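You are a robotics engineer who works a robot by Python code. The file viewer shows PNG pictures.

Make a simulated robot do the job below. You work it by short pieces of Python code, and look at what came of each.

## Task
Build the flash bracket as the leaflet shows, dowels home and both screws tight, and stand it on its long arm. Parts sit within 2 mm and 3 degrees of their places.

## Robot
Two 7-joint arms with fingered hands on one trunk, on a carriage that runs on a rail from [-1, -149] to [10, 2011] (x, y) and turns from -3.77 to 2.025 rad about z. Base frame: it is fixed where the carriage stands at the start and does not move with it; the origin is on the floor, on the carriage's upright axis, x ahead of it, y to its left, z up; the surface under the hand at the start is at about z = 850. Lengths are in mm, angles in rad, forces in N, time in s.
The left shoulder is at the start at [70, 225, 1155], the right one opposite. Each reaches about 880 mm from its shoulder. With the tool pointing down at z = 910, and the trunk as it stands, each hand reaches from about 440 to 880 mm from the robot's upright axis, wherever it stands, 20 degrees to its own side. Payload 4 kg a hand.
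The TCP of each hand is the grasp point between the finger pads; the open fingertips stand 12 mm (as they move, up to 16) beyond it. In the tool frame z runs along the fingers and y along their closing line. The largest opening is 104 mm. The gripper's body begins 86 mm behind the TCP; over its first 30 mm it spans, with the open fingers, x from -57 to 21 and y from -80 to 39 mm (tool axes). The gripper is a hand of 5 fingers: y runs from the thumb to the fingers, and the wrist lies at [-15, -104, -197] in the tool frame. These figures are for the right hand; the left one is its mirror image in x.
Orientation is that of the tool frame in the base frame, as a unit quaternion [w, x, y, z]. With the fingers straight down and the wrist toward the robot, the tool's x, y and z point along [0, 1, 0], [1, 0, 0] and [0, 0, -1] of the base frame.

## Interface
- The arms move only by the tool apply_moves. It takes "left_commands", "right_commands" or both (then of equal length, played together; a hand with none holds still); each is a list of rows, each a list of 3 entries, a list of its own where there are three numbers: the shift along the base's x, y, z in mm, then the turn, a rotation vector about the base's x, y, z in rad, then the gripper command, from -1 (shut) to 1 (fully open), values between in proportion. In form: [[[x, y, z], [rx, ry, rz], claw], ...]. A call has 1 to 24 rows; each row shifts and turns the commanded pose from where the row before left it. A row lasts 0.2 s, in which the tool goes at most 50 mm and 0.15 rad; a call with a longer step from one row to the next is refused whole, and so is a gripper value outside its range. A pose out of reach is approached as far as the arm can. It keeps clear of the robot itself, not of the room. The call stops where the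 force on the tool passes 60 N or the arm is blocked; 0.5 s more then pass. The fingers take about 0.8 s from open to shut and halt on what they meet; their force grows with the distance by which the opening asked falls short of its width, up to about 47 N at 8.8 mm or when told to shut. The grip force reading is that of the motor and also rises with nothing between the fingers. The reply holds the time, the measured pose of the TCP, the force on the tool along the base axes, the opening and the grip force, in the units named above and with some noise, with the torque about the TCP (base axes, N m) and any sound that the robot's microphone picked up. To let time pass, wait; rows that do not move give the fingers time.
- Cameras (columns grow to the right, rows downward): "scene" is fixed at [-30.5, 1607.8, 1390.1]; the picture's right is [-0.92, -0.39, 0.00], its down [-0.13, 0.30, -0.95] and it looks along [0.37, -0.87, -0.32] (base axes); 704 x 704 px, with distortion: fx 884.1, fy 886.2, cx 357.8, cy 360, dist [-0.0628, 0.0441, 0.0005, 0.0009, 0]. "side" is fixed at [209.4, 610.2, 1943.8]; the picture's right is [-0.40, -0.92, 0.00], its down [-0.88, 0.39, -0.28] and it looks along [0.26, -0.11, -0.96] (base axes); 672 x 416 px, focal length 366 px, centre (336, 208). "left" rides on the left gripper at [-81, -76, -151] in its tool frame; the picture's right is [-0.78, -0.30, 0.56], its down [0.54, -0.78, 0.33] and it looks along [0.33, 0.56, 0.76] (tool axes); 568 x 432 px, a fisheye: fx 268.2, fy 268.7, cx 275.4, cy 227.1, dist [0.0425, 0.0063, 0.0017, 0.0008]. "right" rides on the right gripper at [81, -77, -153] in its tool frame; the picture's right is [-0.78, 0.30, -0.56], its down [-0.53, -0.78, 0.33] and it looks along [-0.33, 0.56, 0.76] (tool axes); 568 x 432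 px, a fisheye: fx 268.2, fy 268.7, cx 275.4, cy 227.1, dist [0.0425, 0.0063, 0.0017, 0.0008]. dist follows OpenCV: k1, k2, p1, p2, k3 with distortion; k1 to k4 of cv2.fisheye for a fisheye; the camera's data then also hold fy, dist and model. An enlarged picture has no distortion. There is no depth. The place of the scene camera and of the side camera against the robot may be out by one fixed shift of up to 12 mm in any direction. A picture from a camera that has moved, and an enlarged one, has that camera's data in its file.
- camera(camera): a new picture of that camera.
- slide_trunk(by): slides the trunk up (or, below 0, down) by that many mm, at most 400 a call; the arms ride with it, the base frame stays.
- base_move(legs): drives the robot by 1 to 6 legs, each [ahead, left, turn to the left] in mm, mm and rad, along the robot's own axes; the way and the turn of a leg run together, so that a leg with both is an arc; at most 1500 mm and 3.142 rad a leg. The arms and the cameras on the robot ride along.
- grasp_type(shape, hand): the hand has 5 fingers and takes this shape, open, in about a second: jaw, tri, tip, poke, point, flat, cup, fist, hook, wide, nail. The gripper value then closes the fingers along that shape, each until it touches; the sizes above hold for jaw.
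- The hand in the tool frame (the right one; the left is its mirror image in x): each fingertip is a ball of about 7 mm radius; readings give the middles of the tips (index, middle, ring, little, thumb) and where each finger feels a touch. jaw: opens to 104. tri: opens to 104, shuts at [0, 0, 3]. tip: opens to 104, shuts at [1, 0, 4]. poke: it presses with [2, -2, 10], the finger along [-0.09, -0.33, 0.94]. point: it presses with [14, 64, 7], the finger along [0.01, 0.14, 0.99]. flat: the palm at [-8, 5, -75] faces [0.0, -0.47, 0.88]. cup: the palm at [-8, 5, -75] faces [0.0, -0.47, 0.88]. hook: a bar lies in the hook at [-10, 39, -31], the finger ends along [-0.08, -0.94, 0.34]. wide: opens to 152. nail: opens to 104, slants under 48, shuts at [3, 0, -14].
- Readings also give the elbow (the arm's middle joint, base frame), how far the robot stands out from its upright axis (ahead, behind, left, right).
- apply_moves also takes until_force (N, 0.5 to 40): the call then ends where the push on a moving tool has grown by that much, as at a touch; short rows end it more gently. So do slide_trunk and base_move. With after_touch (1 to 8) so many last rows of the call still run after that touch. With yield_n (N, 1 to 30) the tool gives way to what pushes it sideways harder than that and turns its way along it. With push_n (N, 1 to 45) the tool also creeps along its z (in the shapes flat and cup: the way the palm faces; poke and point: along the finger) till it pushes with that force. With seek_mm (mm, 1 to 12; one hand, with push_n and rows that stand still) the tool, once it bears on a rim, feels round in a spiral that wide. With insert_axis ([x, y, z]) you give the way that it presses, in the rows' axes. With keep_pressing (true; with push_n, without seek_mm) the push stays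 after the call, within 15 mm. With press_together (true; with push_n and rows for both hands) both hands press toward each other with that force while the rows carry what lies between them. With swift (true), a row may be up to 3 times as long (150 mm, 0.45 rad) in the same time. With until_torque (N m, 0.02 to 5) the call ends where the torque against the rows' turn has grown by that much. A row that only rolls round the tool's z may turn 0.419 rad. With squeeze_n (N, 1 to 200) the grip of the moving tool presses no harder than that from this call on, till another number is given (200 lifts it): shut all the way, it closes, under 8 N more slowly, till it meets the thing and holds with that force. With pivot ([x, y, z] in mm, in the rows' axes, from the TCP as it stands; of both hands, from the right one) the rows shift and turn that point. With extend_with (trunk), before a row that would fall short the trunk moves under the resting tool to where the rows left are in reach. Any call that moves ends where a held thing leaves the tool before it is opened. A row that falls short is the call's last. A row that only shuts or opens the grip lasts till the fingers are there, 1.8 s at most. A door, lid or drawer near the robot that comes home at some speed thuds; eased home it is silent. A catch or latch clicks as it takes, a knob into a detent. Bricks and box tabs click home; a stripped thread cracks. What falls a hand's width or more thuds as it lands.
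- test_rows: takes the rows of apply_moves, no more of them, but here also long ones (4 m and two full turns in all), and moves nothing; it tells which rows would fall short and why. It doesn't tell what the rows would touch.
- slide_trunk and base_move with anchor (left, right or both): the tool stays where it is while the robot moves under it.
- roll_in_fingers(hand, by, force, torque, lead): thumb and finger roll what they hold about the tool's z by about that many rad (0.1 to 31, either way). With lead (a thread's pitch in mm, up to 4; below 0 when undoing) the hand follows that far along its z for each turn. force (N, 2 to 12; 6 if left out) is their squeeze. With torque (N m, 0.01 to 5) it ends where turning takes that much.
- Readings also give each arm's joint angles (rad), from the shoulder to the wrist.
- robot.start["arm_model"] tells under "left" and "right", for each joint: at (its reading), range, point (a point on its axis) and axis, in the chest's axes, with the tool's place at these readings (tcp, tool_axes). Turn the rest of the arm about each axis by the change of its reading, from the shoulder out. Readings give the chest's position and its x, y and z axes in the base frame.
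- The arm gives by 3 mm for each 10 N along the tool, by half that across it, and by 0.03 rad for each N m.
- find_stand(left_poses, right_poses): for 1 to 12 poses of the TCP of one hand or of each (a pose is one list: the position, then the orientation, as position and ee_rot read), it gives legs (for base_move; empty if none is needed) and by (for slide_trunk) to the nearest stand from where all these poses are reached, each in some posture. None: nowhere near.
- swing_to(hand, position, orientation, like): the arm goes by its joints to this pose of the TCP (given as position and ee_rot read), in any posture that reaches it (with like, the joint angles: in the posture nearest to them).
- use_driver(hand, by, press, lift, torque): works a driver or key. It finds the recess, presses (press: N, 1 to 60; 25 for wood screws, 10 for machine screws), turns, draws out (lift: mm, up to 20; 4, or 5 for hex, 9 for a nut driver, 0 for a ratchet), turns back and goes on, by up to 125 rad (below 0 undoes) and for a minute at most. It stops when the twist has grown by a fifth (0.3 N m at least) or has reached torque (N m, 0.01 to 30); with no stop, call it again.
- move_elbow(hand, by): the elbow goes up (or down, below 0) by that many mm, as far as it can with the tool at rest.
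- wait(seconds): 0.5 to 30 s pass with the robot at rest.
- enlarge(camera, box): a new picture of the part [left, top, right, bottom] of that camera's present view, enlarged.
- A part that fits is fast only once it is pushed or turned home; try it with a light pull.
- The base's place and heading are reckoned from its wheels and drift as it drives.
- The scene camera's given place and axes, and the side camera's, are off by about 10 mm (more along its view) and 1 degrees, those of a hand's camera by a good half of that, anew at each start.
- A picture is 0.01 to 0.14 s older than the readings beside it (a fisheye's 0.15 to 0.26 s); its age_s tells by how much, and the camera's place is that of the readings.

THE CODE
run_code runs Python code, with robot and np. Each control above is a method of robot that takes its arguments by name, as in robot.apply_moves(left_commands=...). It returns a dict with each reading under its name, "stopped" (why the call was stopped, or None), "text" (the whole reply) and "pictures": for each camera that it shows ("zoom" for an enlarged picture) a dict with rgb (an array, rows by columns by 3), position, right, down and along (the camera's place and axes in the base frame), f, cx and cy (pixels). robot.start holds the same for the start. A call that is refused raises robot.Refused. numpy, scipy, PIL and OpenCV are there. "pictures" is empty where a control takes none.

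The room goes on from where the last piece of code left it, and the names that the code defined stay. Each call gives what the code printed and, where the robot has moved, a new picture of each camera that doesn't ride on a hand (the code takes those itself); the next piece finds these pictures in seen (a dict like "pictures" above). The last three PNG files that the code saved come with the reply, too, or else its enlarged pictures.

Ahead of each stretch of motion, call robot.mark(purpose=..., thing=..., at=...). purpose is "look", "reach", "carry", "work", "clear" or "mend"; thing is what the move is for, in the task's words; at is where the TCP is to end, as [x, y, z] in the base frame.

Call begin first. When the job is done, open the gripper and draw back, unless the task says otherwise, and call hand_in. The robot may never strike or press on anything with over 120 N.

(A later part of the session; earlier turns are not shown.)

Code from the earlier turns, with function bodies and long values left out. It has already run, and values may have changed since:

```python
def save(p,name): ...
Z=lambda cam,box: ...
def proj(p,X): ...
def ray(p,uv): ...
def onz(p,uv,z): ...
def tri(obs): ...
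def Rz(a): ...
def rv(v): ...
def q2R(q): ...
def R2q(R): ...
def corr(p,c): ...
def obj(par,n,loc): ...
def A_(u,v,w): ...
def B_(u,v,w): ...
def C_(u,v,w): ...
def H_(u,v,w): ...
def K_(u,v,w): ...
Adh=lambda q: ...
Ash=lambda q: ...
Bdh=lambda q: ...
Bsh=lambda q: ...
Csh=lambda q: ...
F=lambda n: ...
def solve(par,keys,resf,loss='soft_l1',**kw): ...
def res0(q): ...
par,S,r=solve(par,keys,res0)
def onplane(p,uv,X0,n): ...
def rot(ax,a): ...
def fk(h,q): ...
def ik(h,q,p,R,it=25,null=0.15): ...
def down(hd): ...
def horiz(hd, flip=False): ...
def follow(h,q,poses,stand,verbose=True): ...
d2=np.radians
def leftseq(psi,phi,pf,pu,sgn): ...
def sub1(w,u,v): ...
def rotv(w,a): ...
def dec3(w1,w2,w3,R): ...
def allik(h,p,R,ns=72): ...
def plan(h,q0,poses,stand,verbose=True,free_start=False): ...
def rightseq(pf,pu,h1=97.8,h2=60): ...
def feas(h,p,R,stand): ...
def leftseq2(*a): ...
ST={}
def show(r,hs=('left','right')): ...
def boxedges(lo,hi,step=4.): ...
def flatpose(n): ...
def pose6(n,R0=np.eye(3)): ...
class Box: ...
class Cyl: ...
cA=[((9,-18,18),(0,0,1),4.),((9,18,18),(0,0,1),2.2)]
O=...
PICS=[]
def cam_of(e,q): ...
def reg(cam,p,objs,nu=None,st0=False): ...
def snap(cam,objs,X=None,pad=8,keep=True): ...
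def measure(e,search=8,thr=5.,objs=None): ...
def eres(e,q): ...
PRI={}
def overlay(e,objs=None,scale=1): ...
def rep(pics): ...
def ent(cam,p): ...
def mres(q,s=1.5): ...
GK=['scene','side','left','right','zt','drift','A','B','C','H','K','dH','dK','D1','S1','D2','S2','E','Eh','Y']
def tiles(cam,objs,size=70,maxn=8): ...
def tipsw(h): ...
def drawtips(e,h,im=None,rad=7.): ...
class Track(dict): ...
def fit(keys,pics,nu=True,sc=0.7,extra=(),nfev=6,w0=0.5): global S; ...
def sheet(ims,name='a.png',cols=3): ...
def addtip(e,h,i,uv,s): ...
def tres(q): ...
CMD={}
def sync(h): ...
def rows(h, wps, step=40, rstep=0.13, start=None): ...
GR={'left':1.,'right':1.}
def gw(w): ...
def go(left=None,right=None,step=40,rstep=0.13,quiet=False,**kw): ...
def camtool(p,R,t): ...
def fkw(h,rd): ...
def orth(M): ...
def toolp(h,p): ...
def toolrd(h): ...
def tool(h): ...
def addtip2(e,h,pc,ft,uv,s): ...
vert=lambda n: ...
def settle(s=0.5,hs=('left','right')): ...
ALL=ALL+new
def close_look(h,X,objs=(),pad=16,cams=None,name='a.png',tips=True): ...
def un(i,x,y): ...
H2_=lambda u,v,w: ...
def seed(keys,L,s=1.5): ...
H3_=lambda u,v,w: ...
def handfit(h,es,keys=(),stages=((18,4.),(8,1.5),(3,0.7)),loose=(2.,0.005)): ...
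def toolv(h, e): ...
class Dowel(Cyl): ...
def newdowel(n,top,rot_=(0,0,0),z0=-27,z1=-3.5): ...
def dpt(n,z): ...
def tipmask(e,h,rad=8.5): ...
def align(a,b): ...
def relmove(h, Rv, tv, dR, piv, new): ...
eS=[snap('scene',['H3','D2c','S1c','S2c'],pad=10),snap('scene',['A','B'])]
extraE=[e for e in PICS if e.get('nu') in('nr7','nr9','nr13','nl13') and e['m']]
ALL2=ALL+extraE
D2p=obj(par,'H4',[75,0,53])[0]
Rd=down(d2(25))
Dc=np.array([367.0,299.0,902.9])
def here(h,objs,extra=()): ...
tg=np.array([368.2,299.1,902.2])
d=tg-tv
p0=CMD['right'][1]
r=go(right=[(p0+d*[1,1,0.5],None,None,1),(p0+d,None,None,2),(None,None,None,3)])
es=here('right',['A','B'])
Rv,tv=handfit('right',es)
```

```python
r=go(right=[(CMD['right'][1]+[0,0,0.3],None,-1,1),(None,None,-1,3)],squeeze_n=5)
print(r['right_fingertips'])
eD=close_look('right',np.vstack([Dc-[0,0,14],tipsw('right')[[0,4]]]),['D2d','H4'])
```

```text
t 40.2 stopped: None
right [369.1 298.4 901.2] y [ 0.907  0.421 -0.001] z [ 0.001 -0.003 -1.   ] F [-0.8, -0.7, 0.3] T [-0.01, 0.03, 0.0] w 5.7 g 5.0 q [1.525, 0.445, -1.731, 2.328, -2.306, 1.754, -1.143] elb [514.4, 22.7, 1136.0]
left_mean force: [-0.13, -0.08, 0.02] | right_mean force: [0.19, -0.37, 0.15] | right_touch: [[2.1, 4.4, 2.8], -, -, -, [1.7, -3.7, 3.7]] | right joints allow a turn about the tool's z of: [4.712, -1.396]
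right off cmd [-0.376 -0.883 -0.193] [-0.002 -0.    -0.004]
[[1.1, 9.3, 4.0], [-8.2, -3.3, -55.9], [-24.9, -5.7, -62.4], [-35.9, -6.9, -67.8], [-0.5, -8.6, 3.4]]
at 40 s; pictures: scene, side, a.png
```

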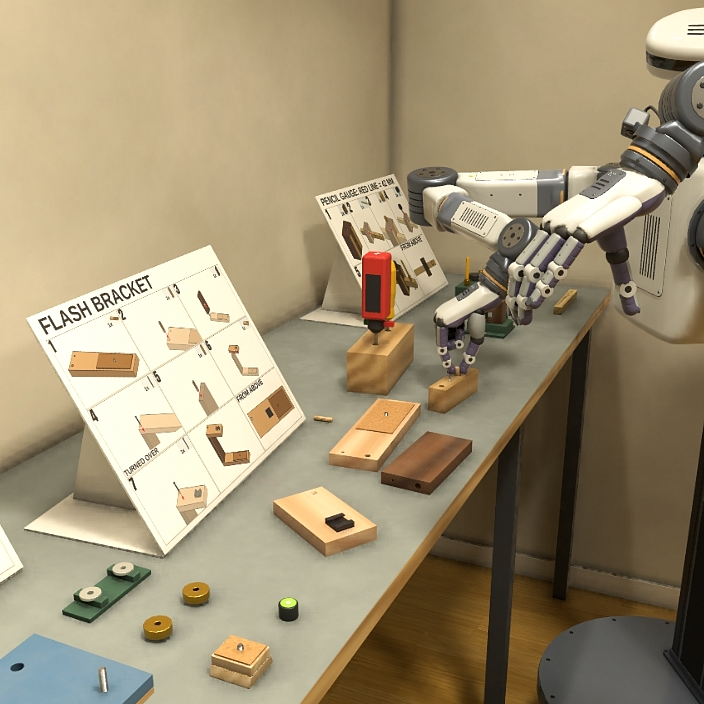

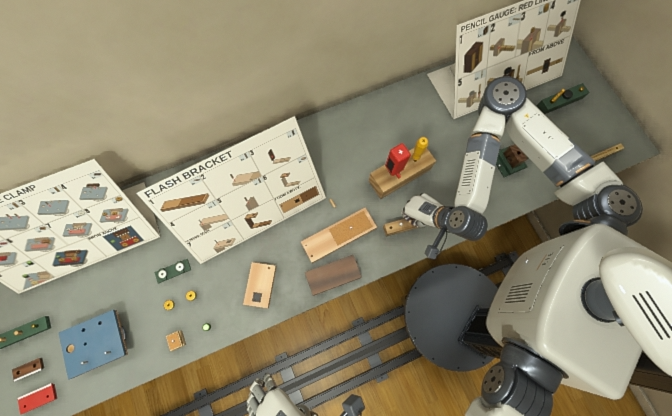

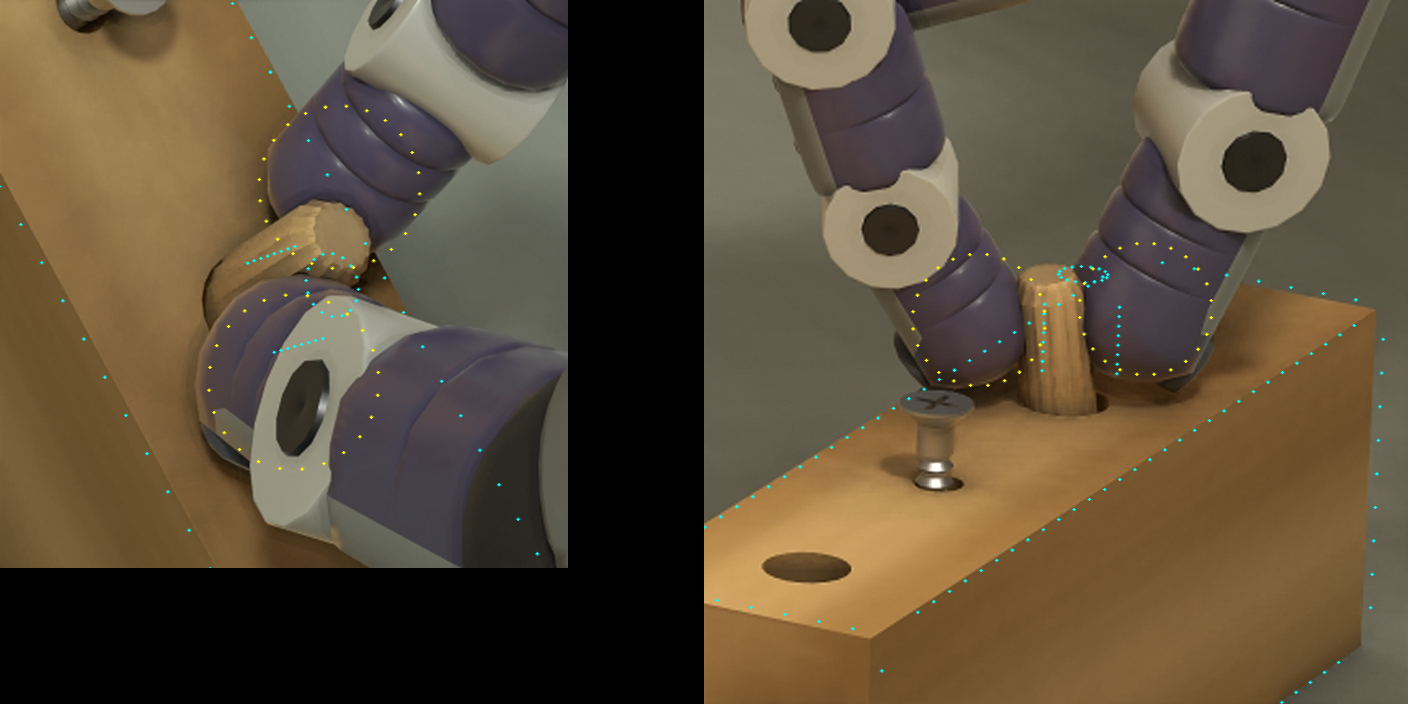

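```python
robot.mark(purpose='carry',thing='dowel for the long arm',at=[397,605,890])
def inhand(eD,top_r,top_s):
    X,e=tri([(cam_of(eD[0],par),top_r),(cam_of(eD[1],par),top_s)]);return X,e
print(inhand(eD,(344,234),(1050-704,274)))
r=go(right=[(CMD['right'][1]+[0,0,6],None,-1,2),(None,None,-1,6)])
print(r['right_fingertips'])
r=settle(1.5,('right',));print(r['right_fingertips'])
eD=close_look('right',np.vstack([Dc-[0,0,14],tipsw('right')[[0,4]]]),['H4'])
```

```text
(array([370.122, 301.482, 904.053]), [0.32642706973123303, 0.32642706973098773])
t 42.2 stopped: None
right [369.4 299.2 908.2] y [ 0.907  0.421 -0.001] z [ 0.001 -0.003 -1.   ] F [-0.1, -0.9, -0.3] T [-0.02, 0.02, 0.0] w 5.7 g 5.4 q [1.536, 0.445, -1.719, 2.332, -2.29, 1.759, -1.147] elb [514.0, 27.7, 1138.0]
left_mean force: [0.11, -0.36, 0.29] | right_mean force: [0.04, -0.17, 0.12] | right_touch: [[2.5, 4.8, 2.5], -, -, -, [2.0, -2.8, 4.5]] | right joints allow a turn about the tool's z of: [4.712, -1.396]
right off cmd [-0.023  0.102 -0.095] [-0.001 -0.001 -0.003]
[[1.1, 9.3, 4.0], [-7.8, -2.0, -56.5], [-25.6, -5.2, -63.7], [-36.8, -5.8, -69.5], [-0.5, -8.6, 3.4]]
t 43.8 stopped: None
right [369.4 299.2 908.2] y [ 0.907  0.421 -0.001] z [ 0.001 -0.003 -1.   ] F [0.2, -0.8, -0.1] T [0.02, 0.02, 0.02] w 5.6 g 5.5 q [1.536, 0.445, -1.719, 2.332, -2.29, 1.759, -1.147] elb [514.0, 27.7, 1138.0]
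left_mean force: [0.16, -0.06, 0.27] | right_mean force: [0.1, -0.25, 0.01] | right_touch: [[1.0, 5.2, 3.1], -, -, -, [2.3, -2.6, 4.7]]
[[1.1, 9.3, 4.0], [-7.8, -2.0, -56.5], [-25.6, -5.2, -63.7], [-36.8, -5.8, -69.5], [0.8, -8.2, 2.7]]
at 44 s; pictures: scene, side, a.png
```

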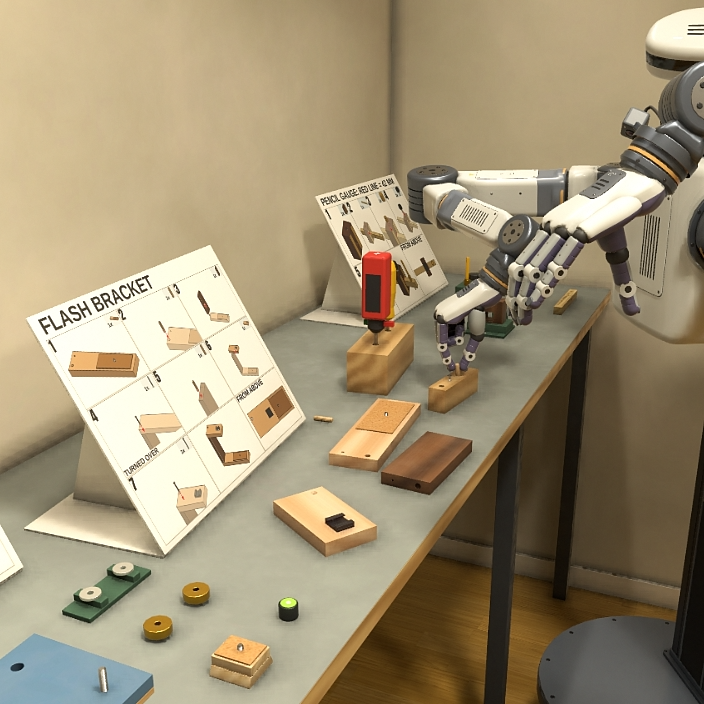

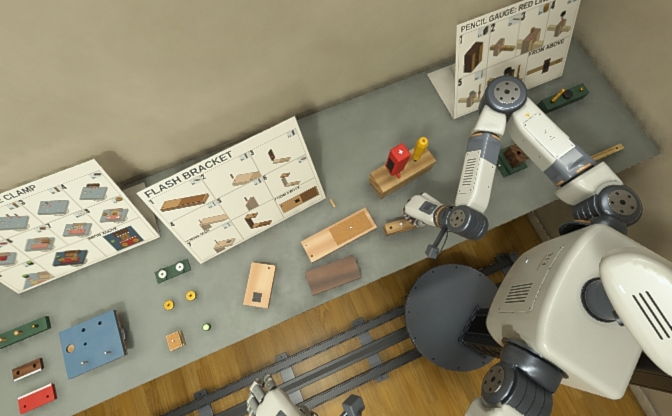

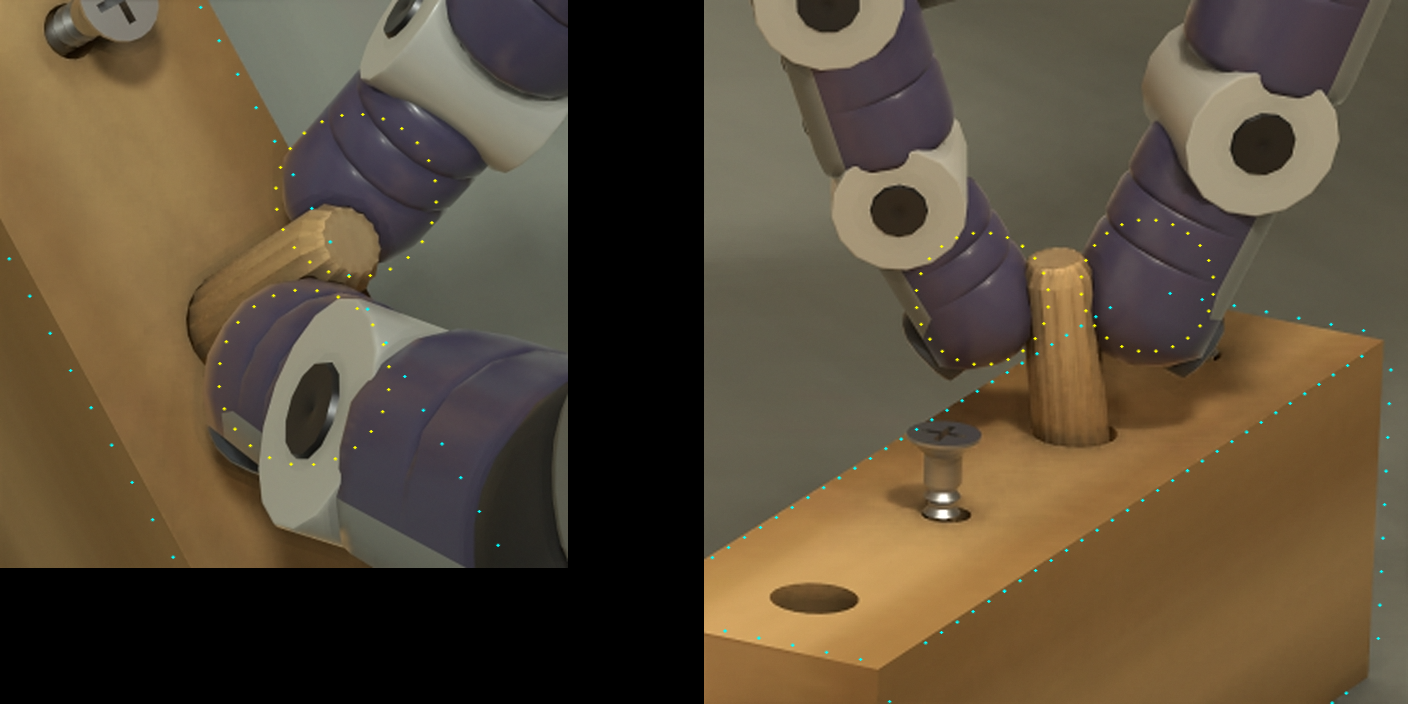

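```python
hole=obj(par,'A',[9,-18,18])[0]
off=CMD['right'][1]-np.array([368.47,299.34,908.3]);print('cmd minus true',off)
Rh=down(d2(55));Rh=rv(Rh[:,0]*0.0)@Rh
p0=CMD['right'][1]
r=go(right=[(p0+[0,0,26],None,-1,3),(np.r_[hole[:2],915]+[-3,-25,0]+off,Rh,-1,8),(np.r_[hole[:2],905]+off,None,-1,2),(None,None,-1,3)])
print(r['right_fingertips'])
newdowel('d1',hole+[0,0,38])
X=np.vstack([hole,hole+[0,0,42]])
es=[snap('right',['A'],X,pad=22),snap('scene',['A'],X,pad=24),snap('left',['A'],X,pad=16)]
er=tiles('right',['A','B','C'],90,4);el=tiles('left',['A','B'],80,2)+[snap('left',['C'])]
sheet([e['p']['rgb'] for e in es[:2]],'a.png');sheet([es[2]['p']['rgb']],'b.png')
```

```text
cmd minus true [ 0.938 -0.091  0.208]
t 47.1 stopped: None
right [397.2 603.4 904. ] y [ 0.574  0.819 -0.001] z [-0.004  0.001 -1.   ] F [-0.4, 0.6, -0.2] T [0.02, 0.0, 0.0] w 5.9 g 3.0 q [1.52, -0.131, -1.658, 1.183, -2.147, 1.117, -2.061] elb [429.7, 196.8, 1132.7]
left_mean force: [0.17, 0.0, -0.25] | right_mean force: [0.16, 0.33, -0.25] | right_touch: [[1.8, 4.4, 2.5], -, -, -, [2.6, -3.0, 3.7]] | right joints allow a turn about the tool's z of: [0.698, -0.524]
right off cmd [ 0.232 -1.785 -0.348] [ 0.001  0.002 -0.003]
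[[1.1, 9.3, 4.0], [-8.3, -2.4, -54.3], [-25.1, -5.8, -62.0], [-36.7, -6.8, -66.6], [0.8, -8.2, 2.7]]
at 47 s; pictures: scene, side, a.png, b.png
```

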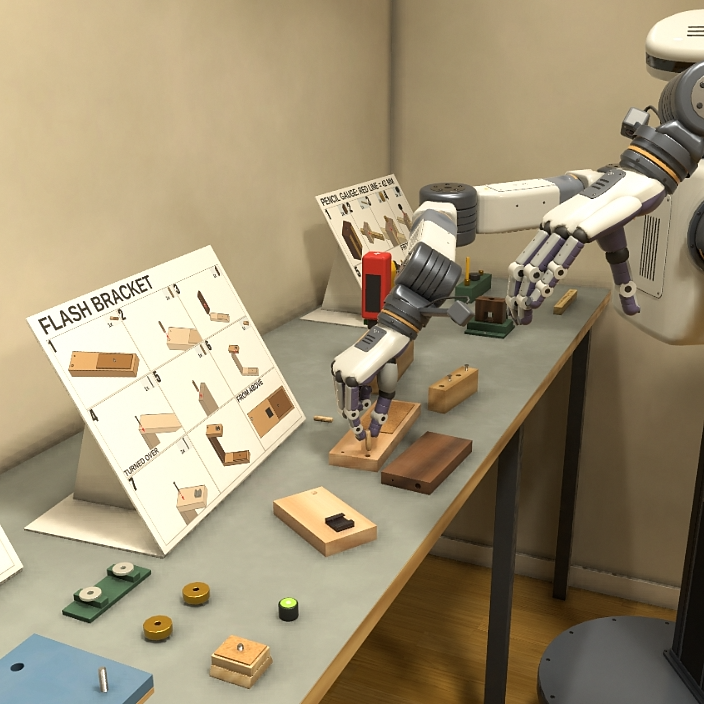

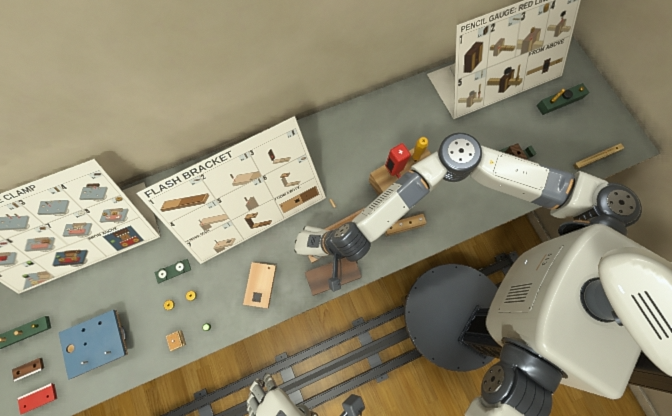

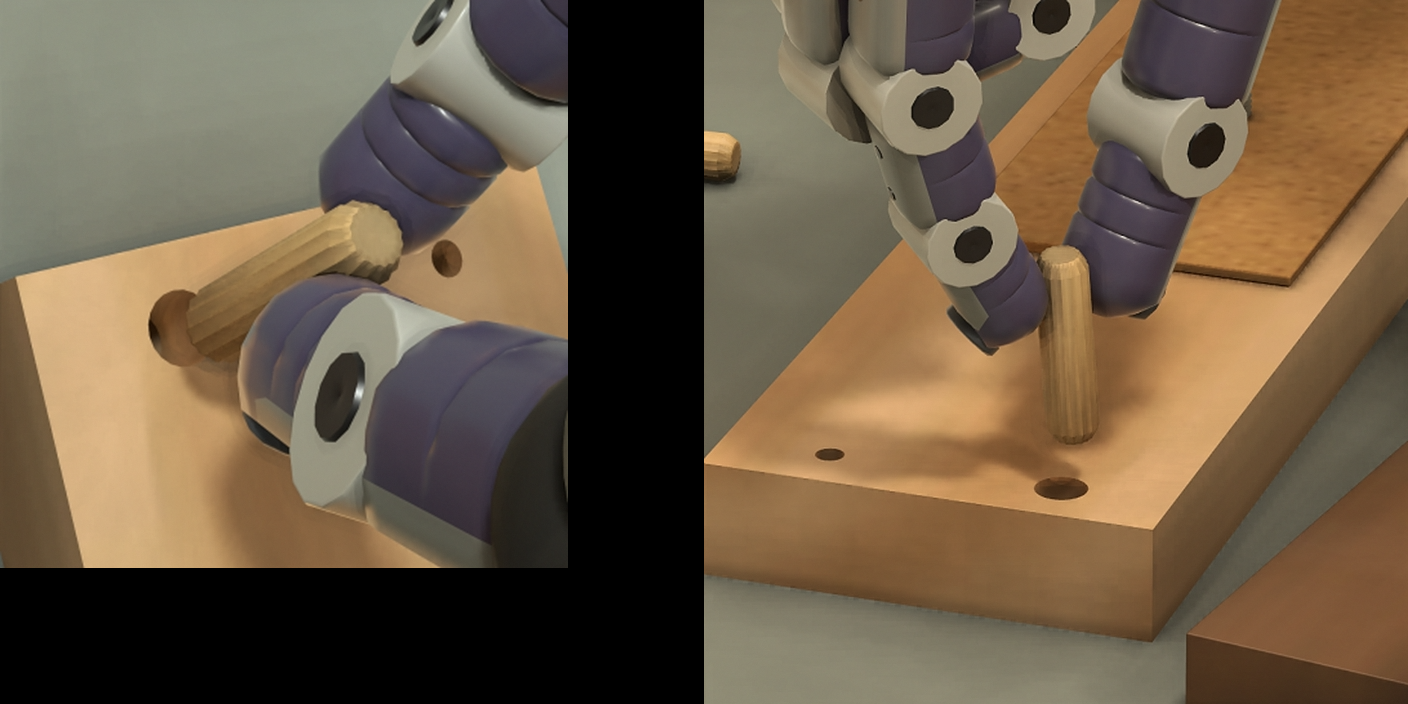

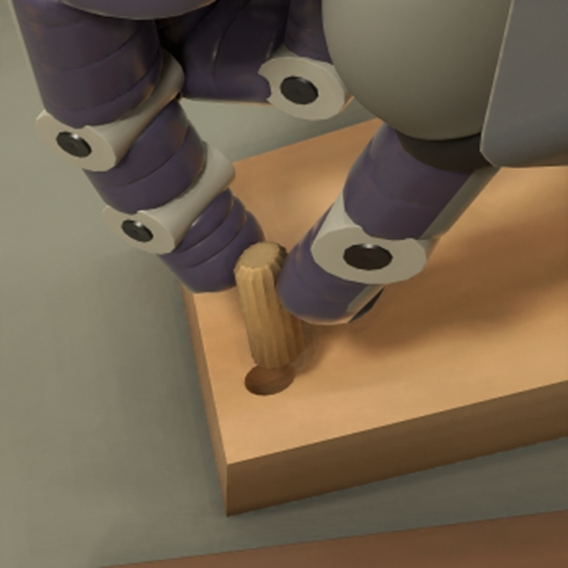

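```python
Rv,tv=handfit('right',[es[0]]+er);handfit('left',[es[2]]+el)
seed(['d1'],[(es[0],dpt('d1',0),(377,236)),(es[1],dpt('d1',0),(1061-704,255)),(es[1],dpt('d1',-30),(1075-704,437)),(es[2],dpt('d1',0),(261,256)),(es[2],dpt('d1',-28),(278,349)),(es[0],dpt('d1',-28),(217,327))],2)
print(par['d1'])
for e in es: e['objs']=['A','d1']
for srch,sc_ in ((4,1.2),(2.5,0.7)):
    for e in es: measure(e,srch,objs=['d1'])
    fit(['d1'],es,sc=sc_,nfev=5,nu=False)
ax=rv(par['d1'][3:])[:,2];tip=par['d1'][:3]-30*ax
print(par['d1'],S['d1'],'axis',ax,'tip-hole',tip-hole,'tv',tv)
sheet([overlay(e) for e in es[:2]],'a.png');sheet([overlay(es[2])],'b.png')
```

```text
[('right', 46, 0.34), ('right', 91, 0.13), ('right', 108, 0.09), ('right', 31, 0.24), ('right', 19, 0.18)]
nr19 [-0.762 -0.796 -0.346 -0.002  0.    -0.001]
[('left', 58, 0.48), ('left', 285, 0.27), ('left', 66, 0.53), ('left', 169, 0.1)]
nl19 [-0.522 -0.37   0.429  0.     0.001  0.   ]
seed res 1.5920452174251523
[396.162 606.549 906.308  -0.119   0.036  -0.   ]
[395.934 606.656 906.484  -0.112   0.013   0.   ] [0.072 0.051 0.076 0.003 0.005 0.001] axis [0.013 0.112 0.994] tip-hole [-1.327 -1.096  8.124] tv [397.271 603.036 904.976]
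at 47 s; pictures: a.png, b.png
```

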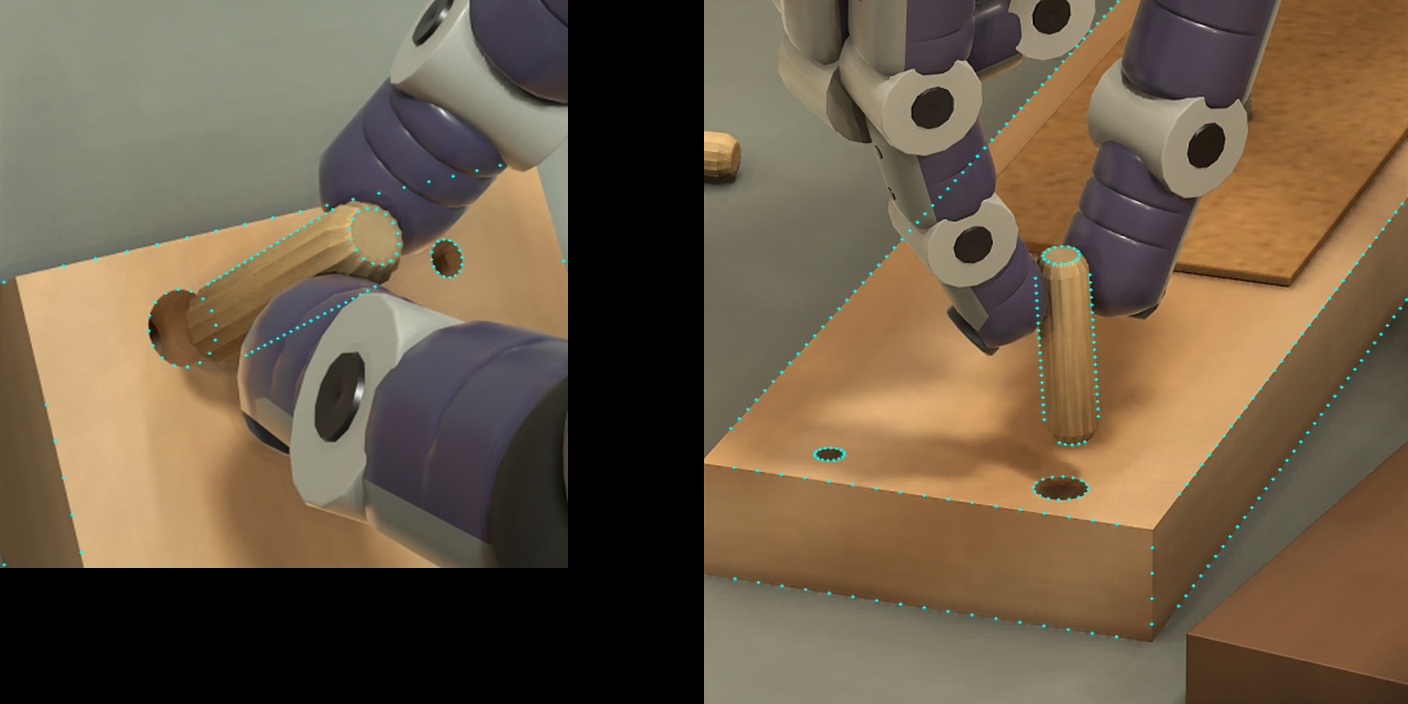

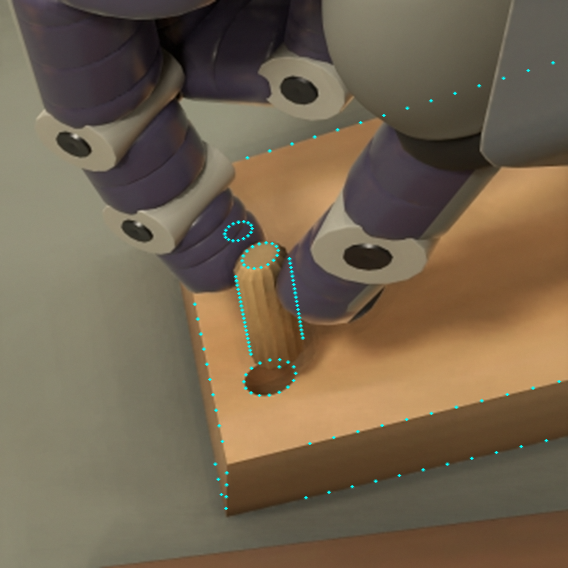

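```python
dR=align(ax,np.array([0,0,1.]));p1,R1_=relmove('right',Rv,tv,dR,tip,hole+[0,0,2.5])
r=go(right=[(p1,R1_,-1,3),(None,None,-1,3)])
def dowelfit(n,top,X,hand,objs=('A',),other=None,wide=True):
    newdowel(n,top)
    es=[snap(hand,list(objs),X,pad=22),snap('scene',list(objs),X,pad=24)]+([snap(other,list(objs),X,pad=16)] if other else [])
    Rv,tv=handfit(hand,[es[0]]+tiles(hand,['A','B','C'],90,3))
    if other: handfit(other,[es[2]]+tiles(other,['A','B'],80,1)+[snap(other,['C'])])
    for e in es: e['objs']=list(objs)+[n]
    for srch,sc_ in ((9,3),(5,1.5),(2.5,0.7)):
        for e in es: measure(e,srch,objs=[n])
        fit([n],es,sc=sc_,nfev=5,nu=False)
    ax=rv(par[n][3:])[:,2];tip=par[n][:3]-30*ax
    sheet([overlay(e) for e in es],'a.png');return Rv,tv,ax,tip,es
Rv,tv,ax,tip,es=dowelfit('d1',hole+[0,0,32.5],X,'right',other='left');print('axis',ax,'tip-hole',tip-hole,tv)
```

```text
t 48.4 stopped: None
right [398.2 600.7 897.9] y [0.576 0.812 0.095] z [ 0.013  0.107 -0.994] F [-0.1, 0.2, 0.7] T [0.0, -0.03, 0.0] w 5.9 g 3.1 q [1.496, -0.066, -1.681, 1.299, -2.283, 1.051, -1.925] elb [443.4, 181.9, 1121.2]
left_mean force: [-0.44, 0.3, -0.29] | right_mean force: [-0.06, 0.2, -0.29] | right_touch: [[2.0, 4.8, 3.5], -, -, -, [2.4, -3.1, 4.1]] | right joints allow a turn about the tool's z of: [0.873, -0.698]
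right off cmd [-0.051 -2.763 -0.018] [-0.004  0.    -0.002]
[('right', 45, 0.37), ('right', 93, 0.11), ('right', 115, 0.15), ('right', 16, 0.26)]
nr20 [-1.558 -1.194  0.357 -0.002  0.001  0.001]
[('left', 57, 0.68), ('left', 276, 0.14), ('left', 168, 0.08)]
nl20 [-0.145  0.388  0.053  0.001  0.    -0.001]
sheet scale 0.8522727272727273
axis [0.006 0.009 1.   ] tip-hole [-0.676 -0.436  2.002] [397.714 600.733 898.755]
at 48 s; pictures: scene, side, a.png
```

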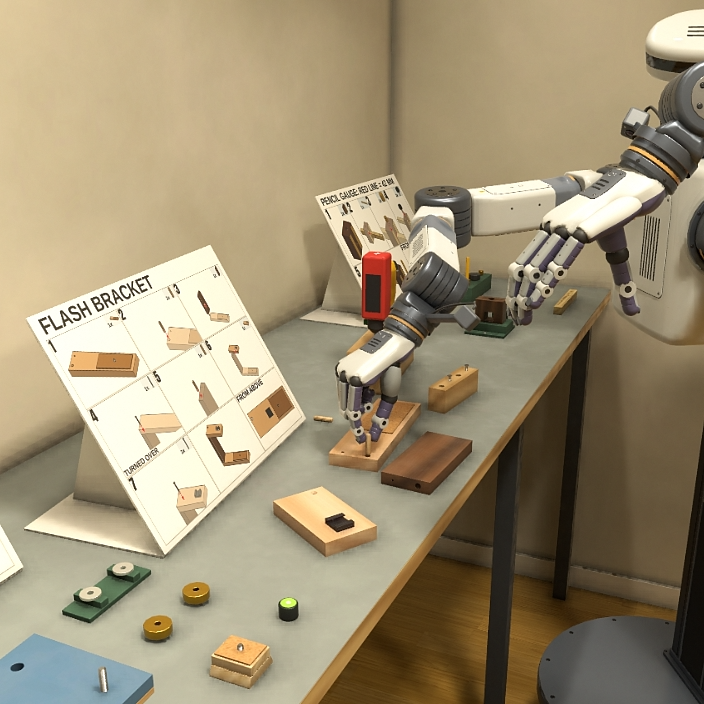

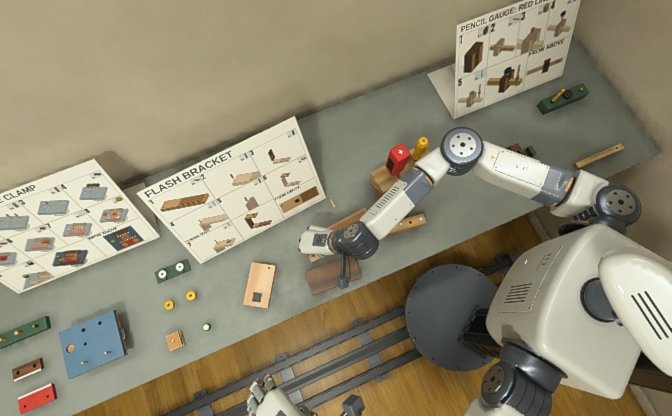

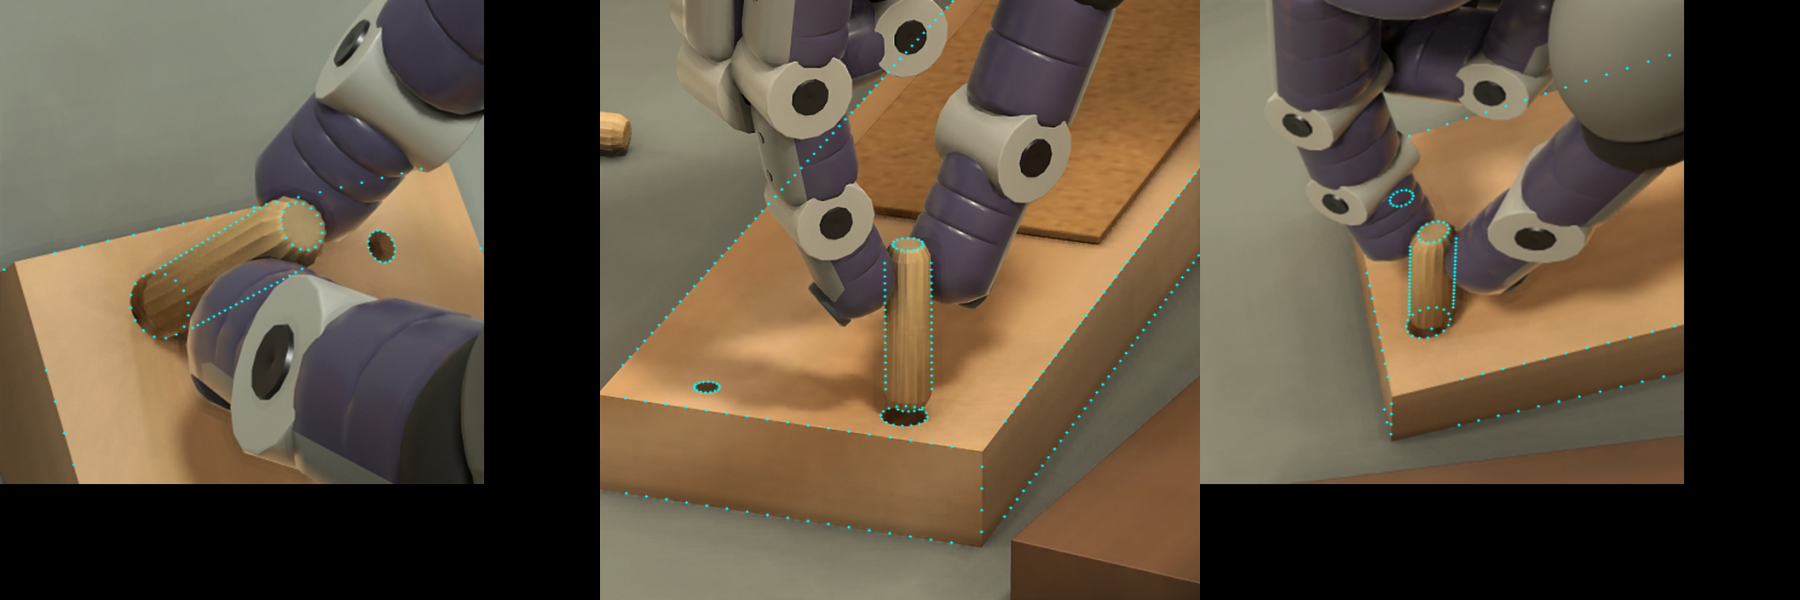

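```python
robot.mark(purpose='work',thing='dowel for the long arm',at=[398,601,886])
p0=CMD['right'][1]+[0.6,0.4,0]
r=go(right=[(p0+[0,0,-1],None,-1,1),(p0+[0,0,-14],None,-1,10)],until_force=2.5)
r=settle(hs=('right',));print(r['right_fingertips'])
zz=ST['right_position'][2]+2
Rv,tv,ax,tip,es=dowelfit('d1',np.r_[hole[:2],zz],X,'right',other='left');print('axis',ax,'tip-hole',tip-hole,tv)
```

```text
t 50.9 stopped: None
right [399.6 601.8 884.9] y [0.574 0.813 0.094] z [ 0.011  0.108 -0.994] F [-0.4, -0.2, 0.5] T [-0.01, -0.01, -0.02] w 4.9 g 2.8 q [1.41, -0.068, -1.62, 1.274, -2.36, 1.07, -1.97] elb [440.6, 181.1, 1097.0]
right_touch: [[5.6, 3.6, 3.4], -, -, -, [5.0, -0.7, 3.0]] | right joints allow a turn about the tool's z of: [0.873, -0.698]
right off cmd [ 0.158 -0.216 -0.02 ] [-0.004  0.001 -0.003]
t 51.4 stopped: None
right [399.7 601.8 884.9] y [0.574 0.813 0.094] z [ 0.011  0.108 -0.994] F [1.2, -0.7, 0.4] T [-0.01, 0.02, -0.02] w 4.9 g 2.9 q [1.41, -0.068, -1.62, 1.274, -2.36, 1.07, -1.969] elb [440.6, 181.1, 1097.0]
left_mean force: [-0.04, -0.24, -0.04] | right_mean force: [0.25, -0.99, 0.03] | right_touch: [[4.5, 0.9, 2.8], -, -, -, [4.5, -1.0, 3.2]]
[[0.7, 8.2, 2.9], [-8.2, -3.2, -52.7], [-25.7, -5.8, -61.2], [-35.8, -7.0, -66.0], [-0.2, -7.3, 2.7]]
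[('right', 3, 1.01), ('right', 93, 0.05), ('right', 114, 0.07), ('right', 29, 0.28)]
nr22 [-0.2   -0.131  0.091 -0.001  0.001 -0.   ]
[('left', 15, 1.24), ('left', 264, 0.57), ('left', 168, 0.17)]
nl22 [-0.8    1.346  0.556  0.003  0.002 -0.002]
sheet scale 0.8522727272727273
axis [-0.072 -0.02   0.997] tip-hole [  0.8     0.432 -10.759] [399.704 602.297 885.447]
at 51 s; pictures: scene, side, a.png
```

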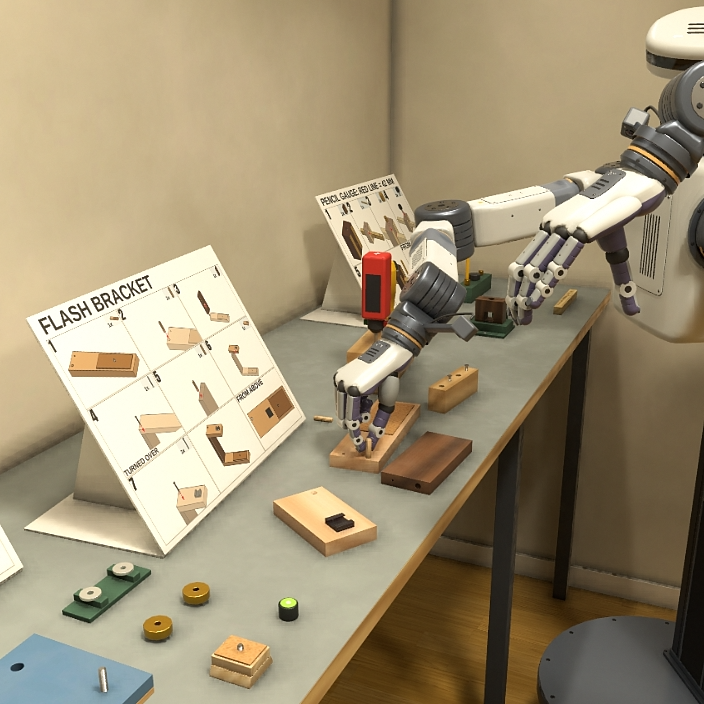

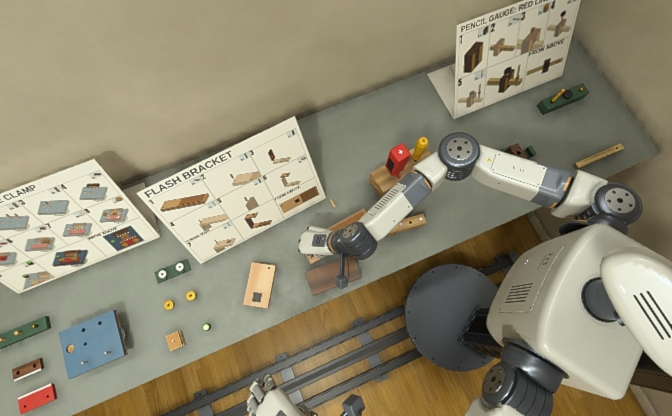

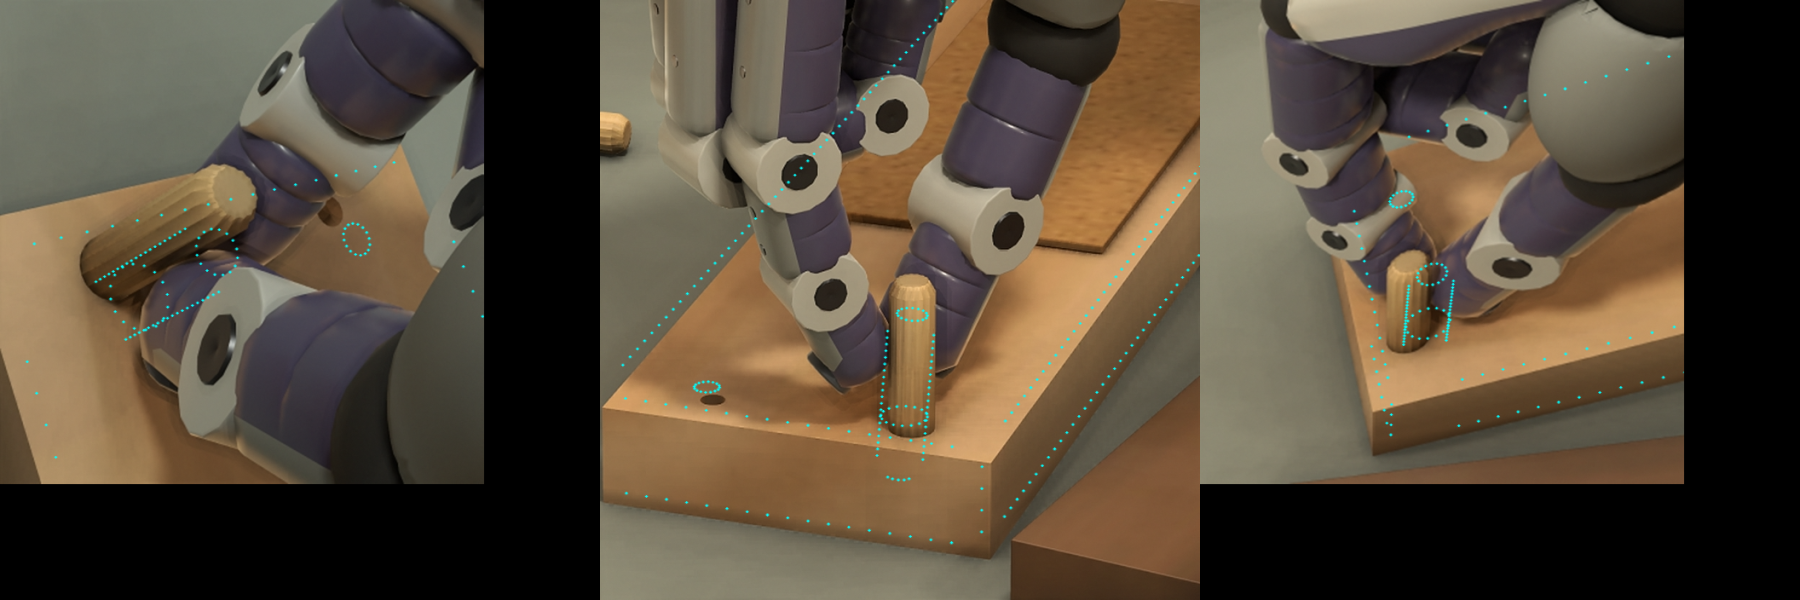

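```python
robot.mark(purpose='reach',thing='dowel in the long arm',at=[394,609,915])
ft=np.array([-0.09,-0.33,0.94]);ft/=np.linalg.norm(ft)
R0=down(d2(55));Rp=align(R0@ft,np.array([0,0,-1.]))@R0
CMD['right']=(Rv,tv);p0=tv
r=go(right=[(p0,None,gw(26),1),(p0+[0,0,20],None,gw(26),1),(np.array([394,609,925.]),Rp,gw(26),2)])
r=robot.grasp_type(shape='poke',hand='right');show(r,('right',));print(r['right_fingertips']);GR['right']=1.
r=settle(hs=('right',));print(r['right_fingertips'])
X=np.vstack([hole,hole+[0,0,60]])
es=[snap('right',['A'],X,pad=22),snap('scene',['A'],X,pad=24),snap('left',['A'],X,pad=16)]
sheet([drawtips(e,'right',overlay(e)) for e in es])
```

```text
t 53.3 stopped: None
right [394.3 611.2 924.9] y [0.548 0.766 0.335] z [ 0.116  0.327 -0.938] F [0.2, -0.5, 0.2] T [-0.02, -0.03, -0.03] w 25.4 g 0.0 q [1.419, -0.005, -1.634, 1.461, -2.66, 1.054, -1.73] elb [452.5, 163.3, 1102.0]
right joints allow a turn about the tool's z of: [1.047, -0.698]
right off cmd [-0.268  0.057  0.196] [ 0.007 -0.003  0.004]
t 54.9 stopped: None
right [393.7 609.4 923.5] y [0.546 0.767 0.337] z [ 0.116  0.329 -0.937] F [-0.4, -0.5, -0.6] T [0.02, -0.02, 0.0] w 0.2 g 0.0 q [1.417, -0.005, -1.635, 1.461, -2.662, 1.052, -1.73] elb [452.5, 163.3, 1102.0]
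[[2.5, 4.7, 4.1], [-8.3, -2.7, -43.3], [-25.6, -6.0, -50.1], [-38.4, -8.3, -57.1], [10.8, 1.4, -39.0]]
t 55.4 stopped: None
right [393.9 609.5 923.4] y [0.547 0.767 0.335] z [ 0.116  0.327 -0.938] F [0.0, 0.3, 0.1] T [0.0, 0.01, 0.01] w 0.2 g 0.0 q [1.417, -0.005, -1.635, 1.461, -2.662, 1.052, -1.731] elb [452.5, 163.3, 1102.0]
left_mean force: [-0.04, -0.19, -0.18] | right_mean force: [0.08, 0.12, -0.14]
[[3.7, 1.0, 3.2], [-9.4, -3.3, -47.1], [-25.8, -7.3, -56.1], [-37.2, -7.4, -61.9], [6.3, -3.2, -41.6]]
sheet scale 0.8522727272727273
at 55 s; pictures: scene, side, a.png
```

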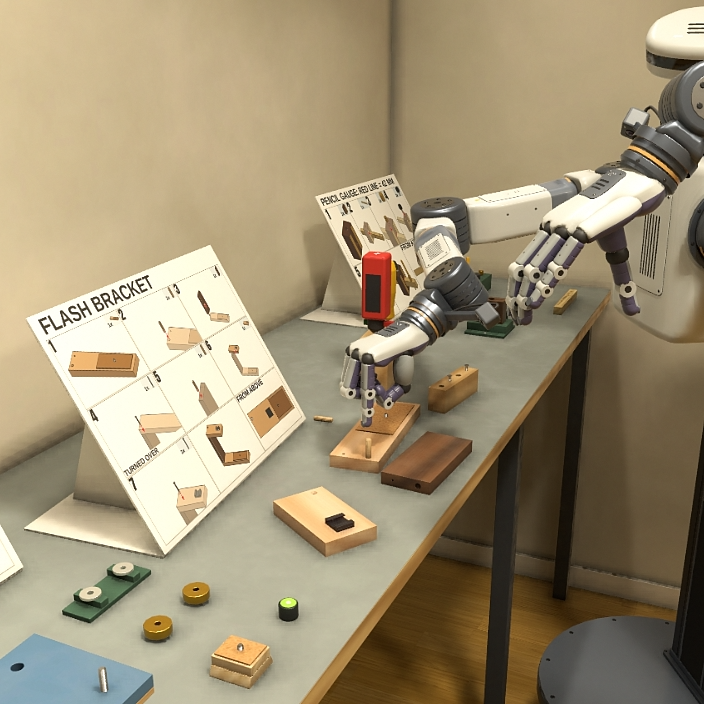

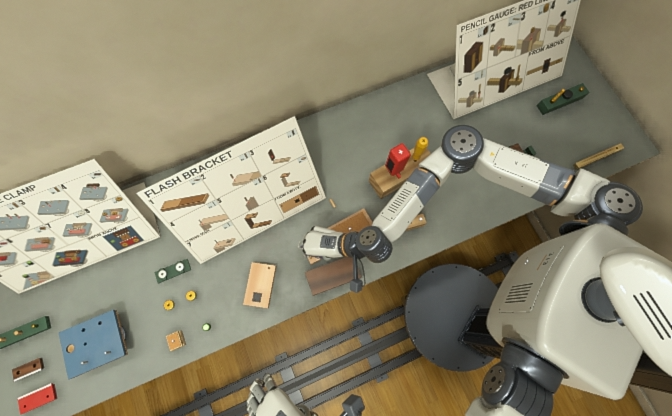

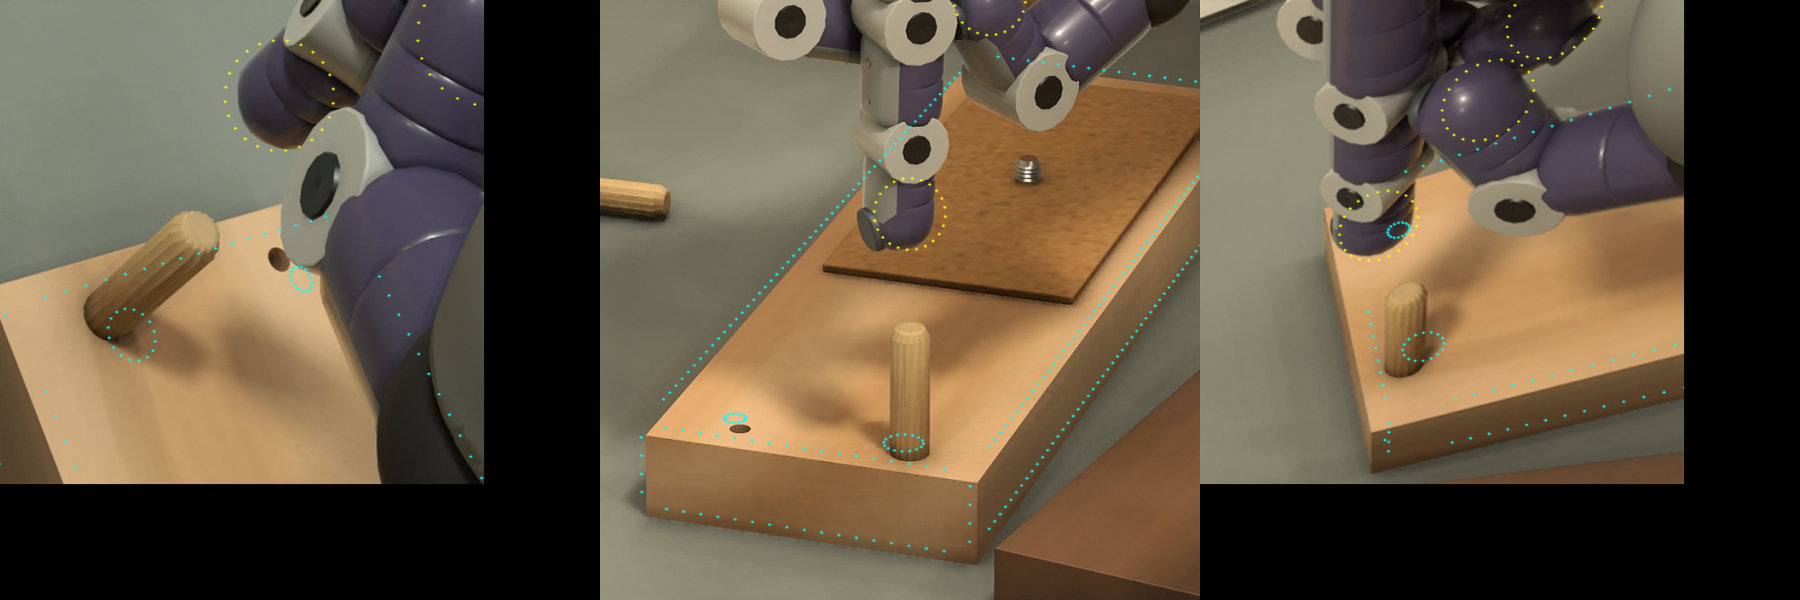

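```python
def newflat(n,src,init,dims,circ):
    par[n]=np.array(init,float);O[n]=Box(flatpose(n),dims,circ)
newflat('A2','A',par['A']+[-3,5,0.015],(220,70,18),cA)
r=settle(hs=('right',));print(r['right_fingertips'])
es=[snap('right',['A2'],X,pad=22),snap('scene',['A2'],X,pad=24),snap('left',['A2'],X,pad=16)]
eA=[snap('scene',['A2','B']),snap('side',['A2','B'])]
er=tiles('right',['B','C'],90,3);el=tiles('left',['A2','B'],80,2)+[snap('left',['C'])]
for srch,sc_ in ((14,4),(6,1.5),(3,0.7)):
    for e in [es[1],eA[0]]: measure(e,srch)
    fit(['A2'],[es[1],eA[0]],sc=sc_,nfev=5)
Rv,tv=handfit('right',[es[0]]+er);handfit('left',[es[2]]+el)
for e in es+eA+er+el: measure(e,3)
fit(['A2'],es+eA+er+el);print(par['A2'],S['A2'])
hole=obj(par,'A2',[9,-18,18])[0];newdowel('d1',hole+[0,0,26],z0=-22)
for e in es: e['objs']=['A2','d1']
for srch,sc_ in ((9,3),(5,1.5),(2.5,0.7)):
    for e in es: measure(e,srch,objs=['d1'])
    fit(['d1'],es,sc=sc_,nfev=5,nu=False)
print('hole',hole,'top',par['d1'],'tv',tv,'tip by reading',tv+Rv@r['right_fingertips'][0])
sheet([overlay(e) for e in es[1:]],'a.png');sheet([overlay(es[0])],'b.png')
```

```text
t 55.9 stopped: None
right [393.8 609.5 923.4] y [0.547 0.767 0.335] z [ 0.116  0.327 -0.938] F [0.2, 0.6, -0.2] T [-0.02, -0.02, -0.03] w 0.2 g 0.0 q [1.417, -0.005, -1.635, 1.461, -2.662, 1.052, -1.731] elb [452.5, 163.3, 1102.0]
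left_mean force: [0.15, -0.18, -0.1] | right_mean force: [0.0, 0.23, 0.08]
[[3.7, 1.0, 3.2], [-9.4, -3.3, -47.1], [-25.8, -7.3, -56.1], [-37.2, -7.4, -61.9], [6.3, -3.2, -41.6]]
[('right', 46, 0.32), ('right', 101, 0.04), ('right', 17, 0.18), ('right', 64, 0.18)]
nr25 [-0.488 -0.573  0.7   -0.002  0.001  0.   ]
[('left', 54, 0.19), ('left', 247, 0.14), ('left', 67, 0.35), ('left', 168, 0.07)]
nl25 [-0.139 -0.549  0.079  0.     0.     0.   ]
[410.858 619.022  -1.473] [0.034 0.039 0.   ]
hole [393.819 608.313 868.551] top [393.798 608.367 895.318  -0.001  -0.001  -0.   ] tv [394.031 610.563 924.687] tip by reading [391.894 614.427 922.356]
at 56 s; pictures: scene, side, a.png, b.png
```

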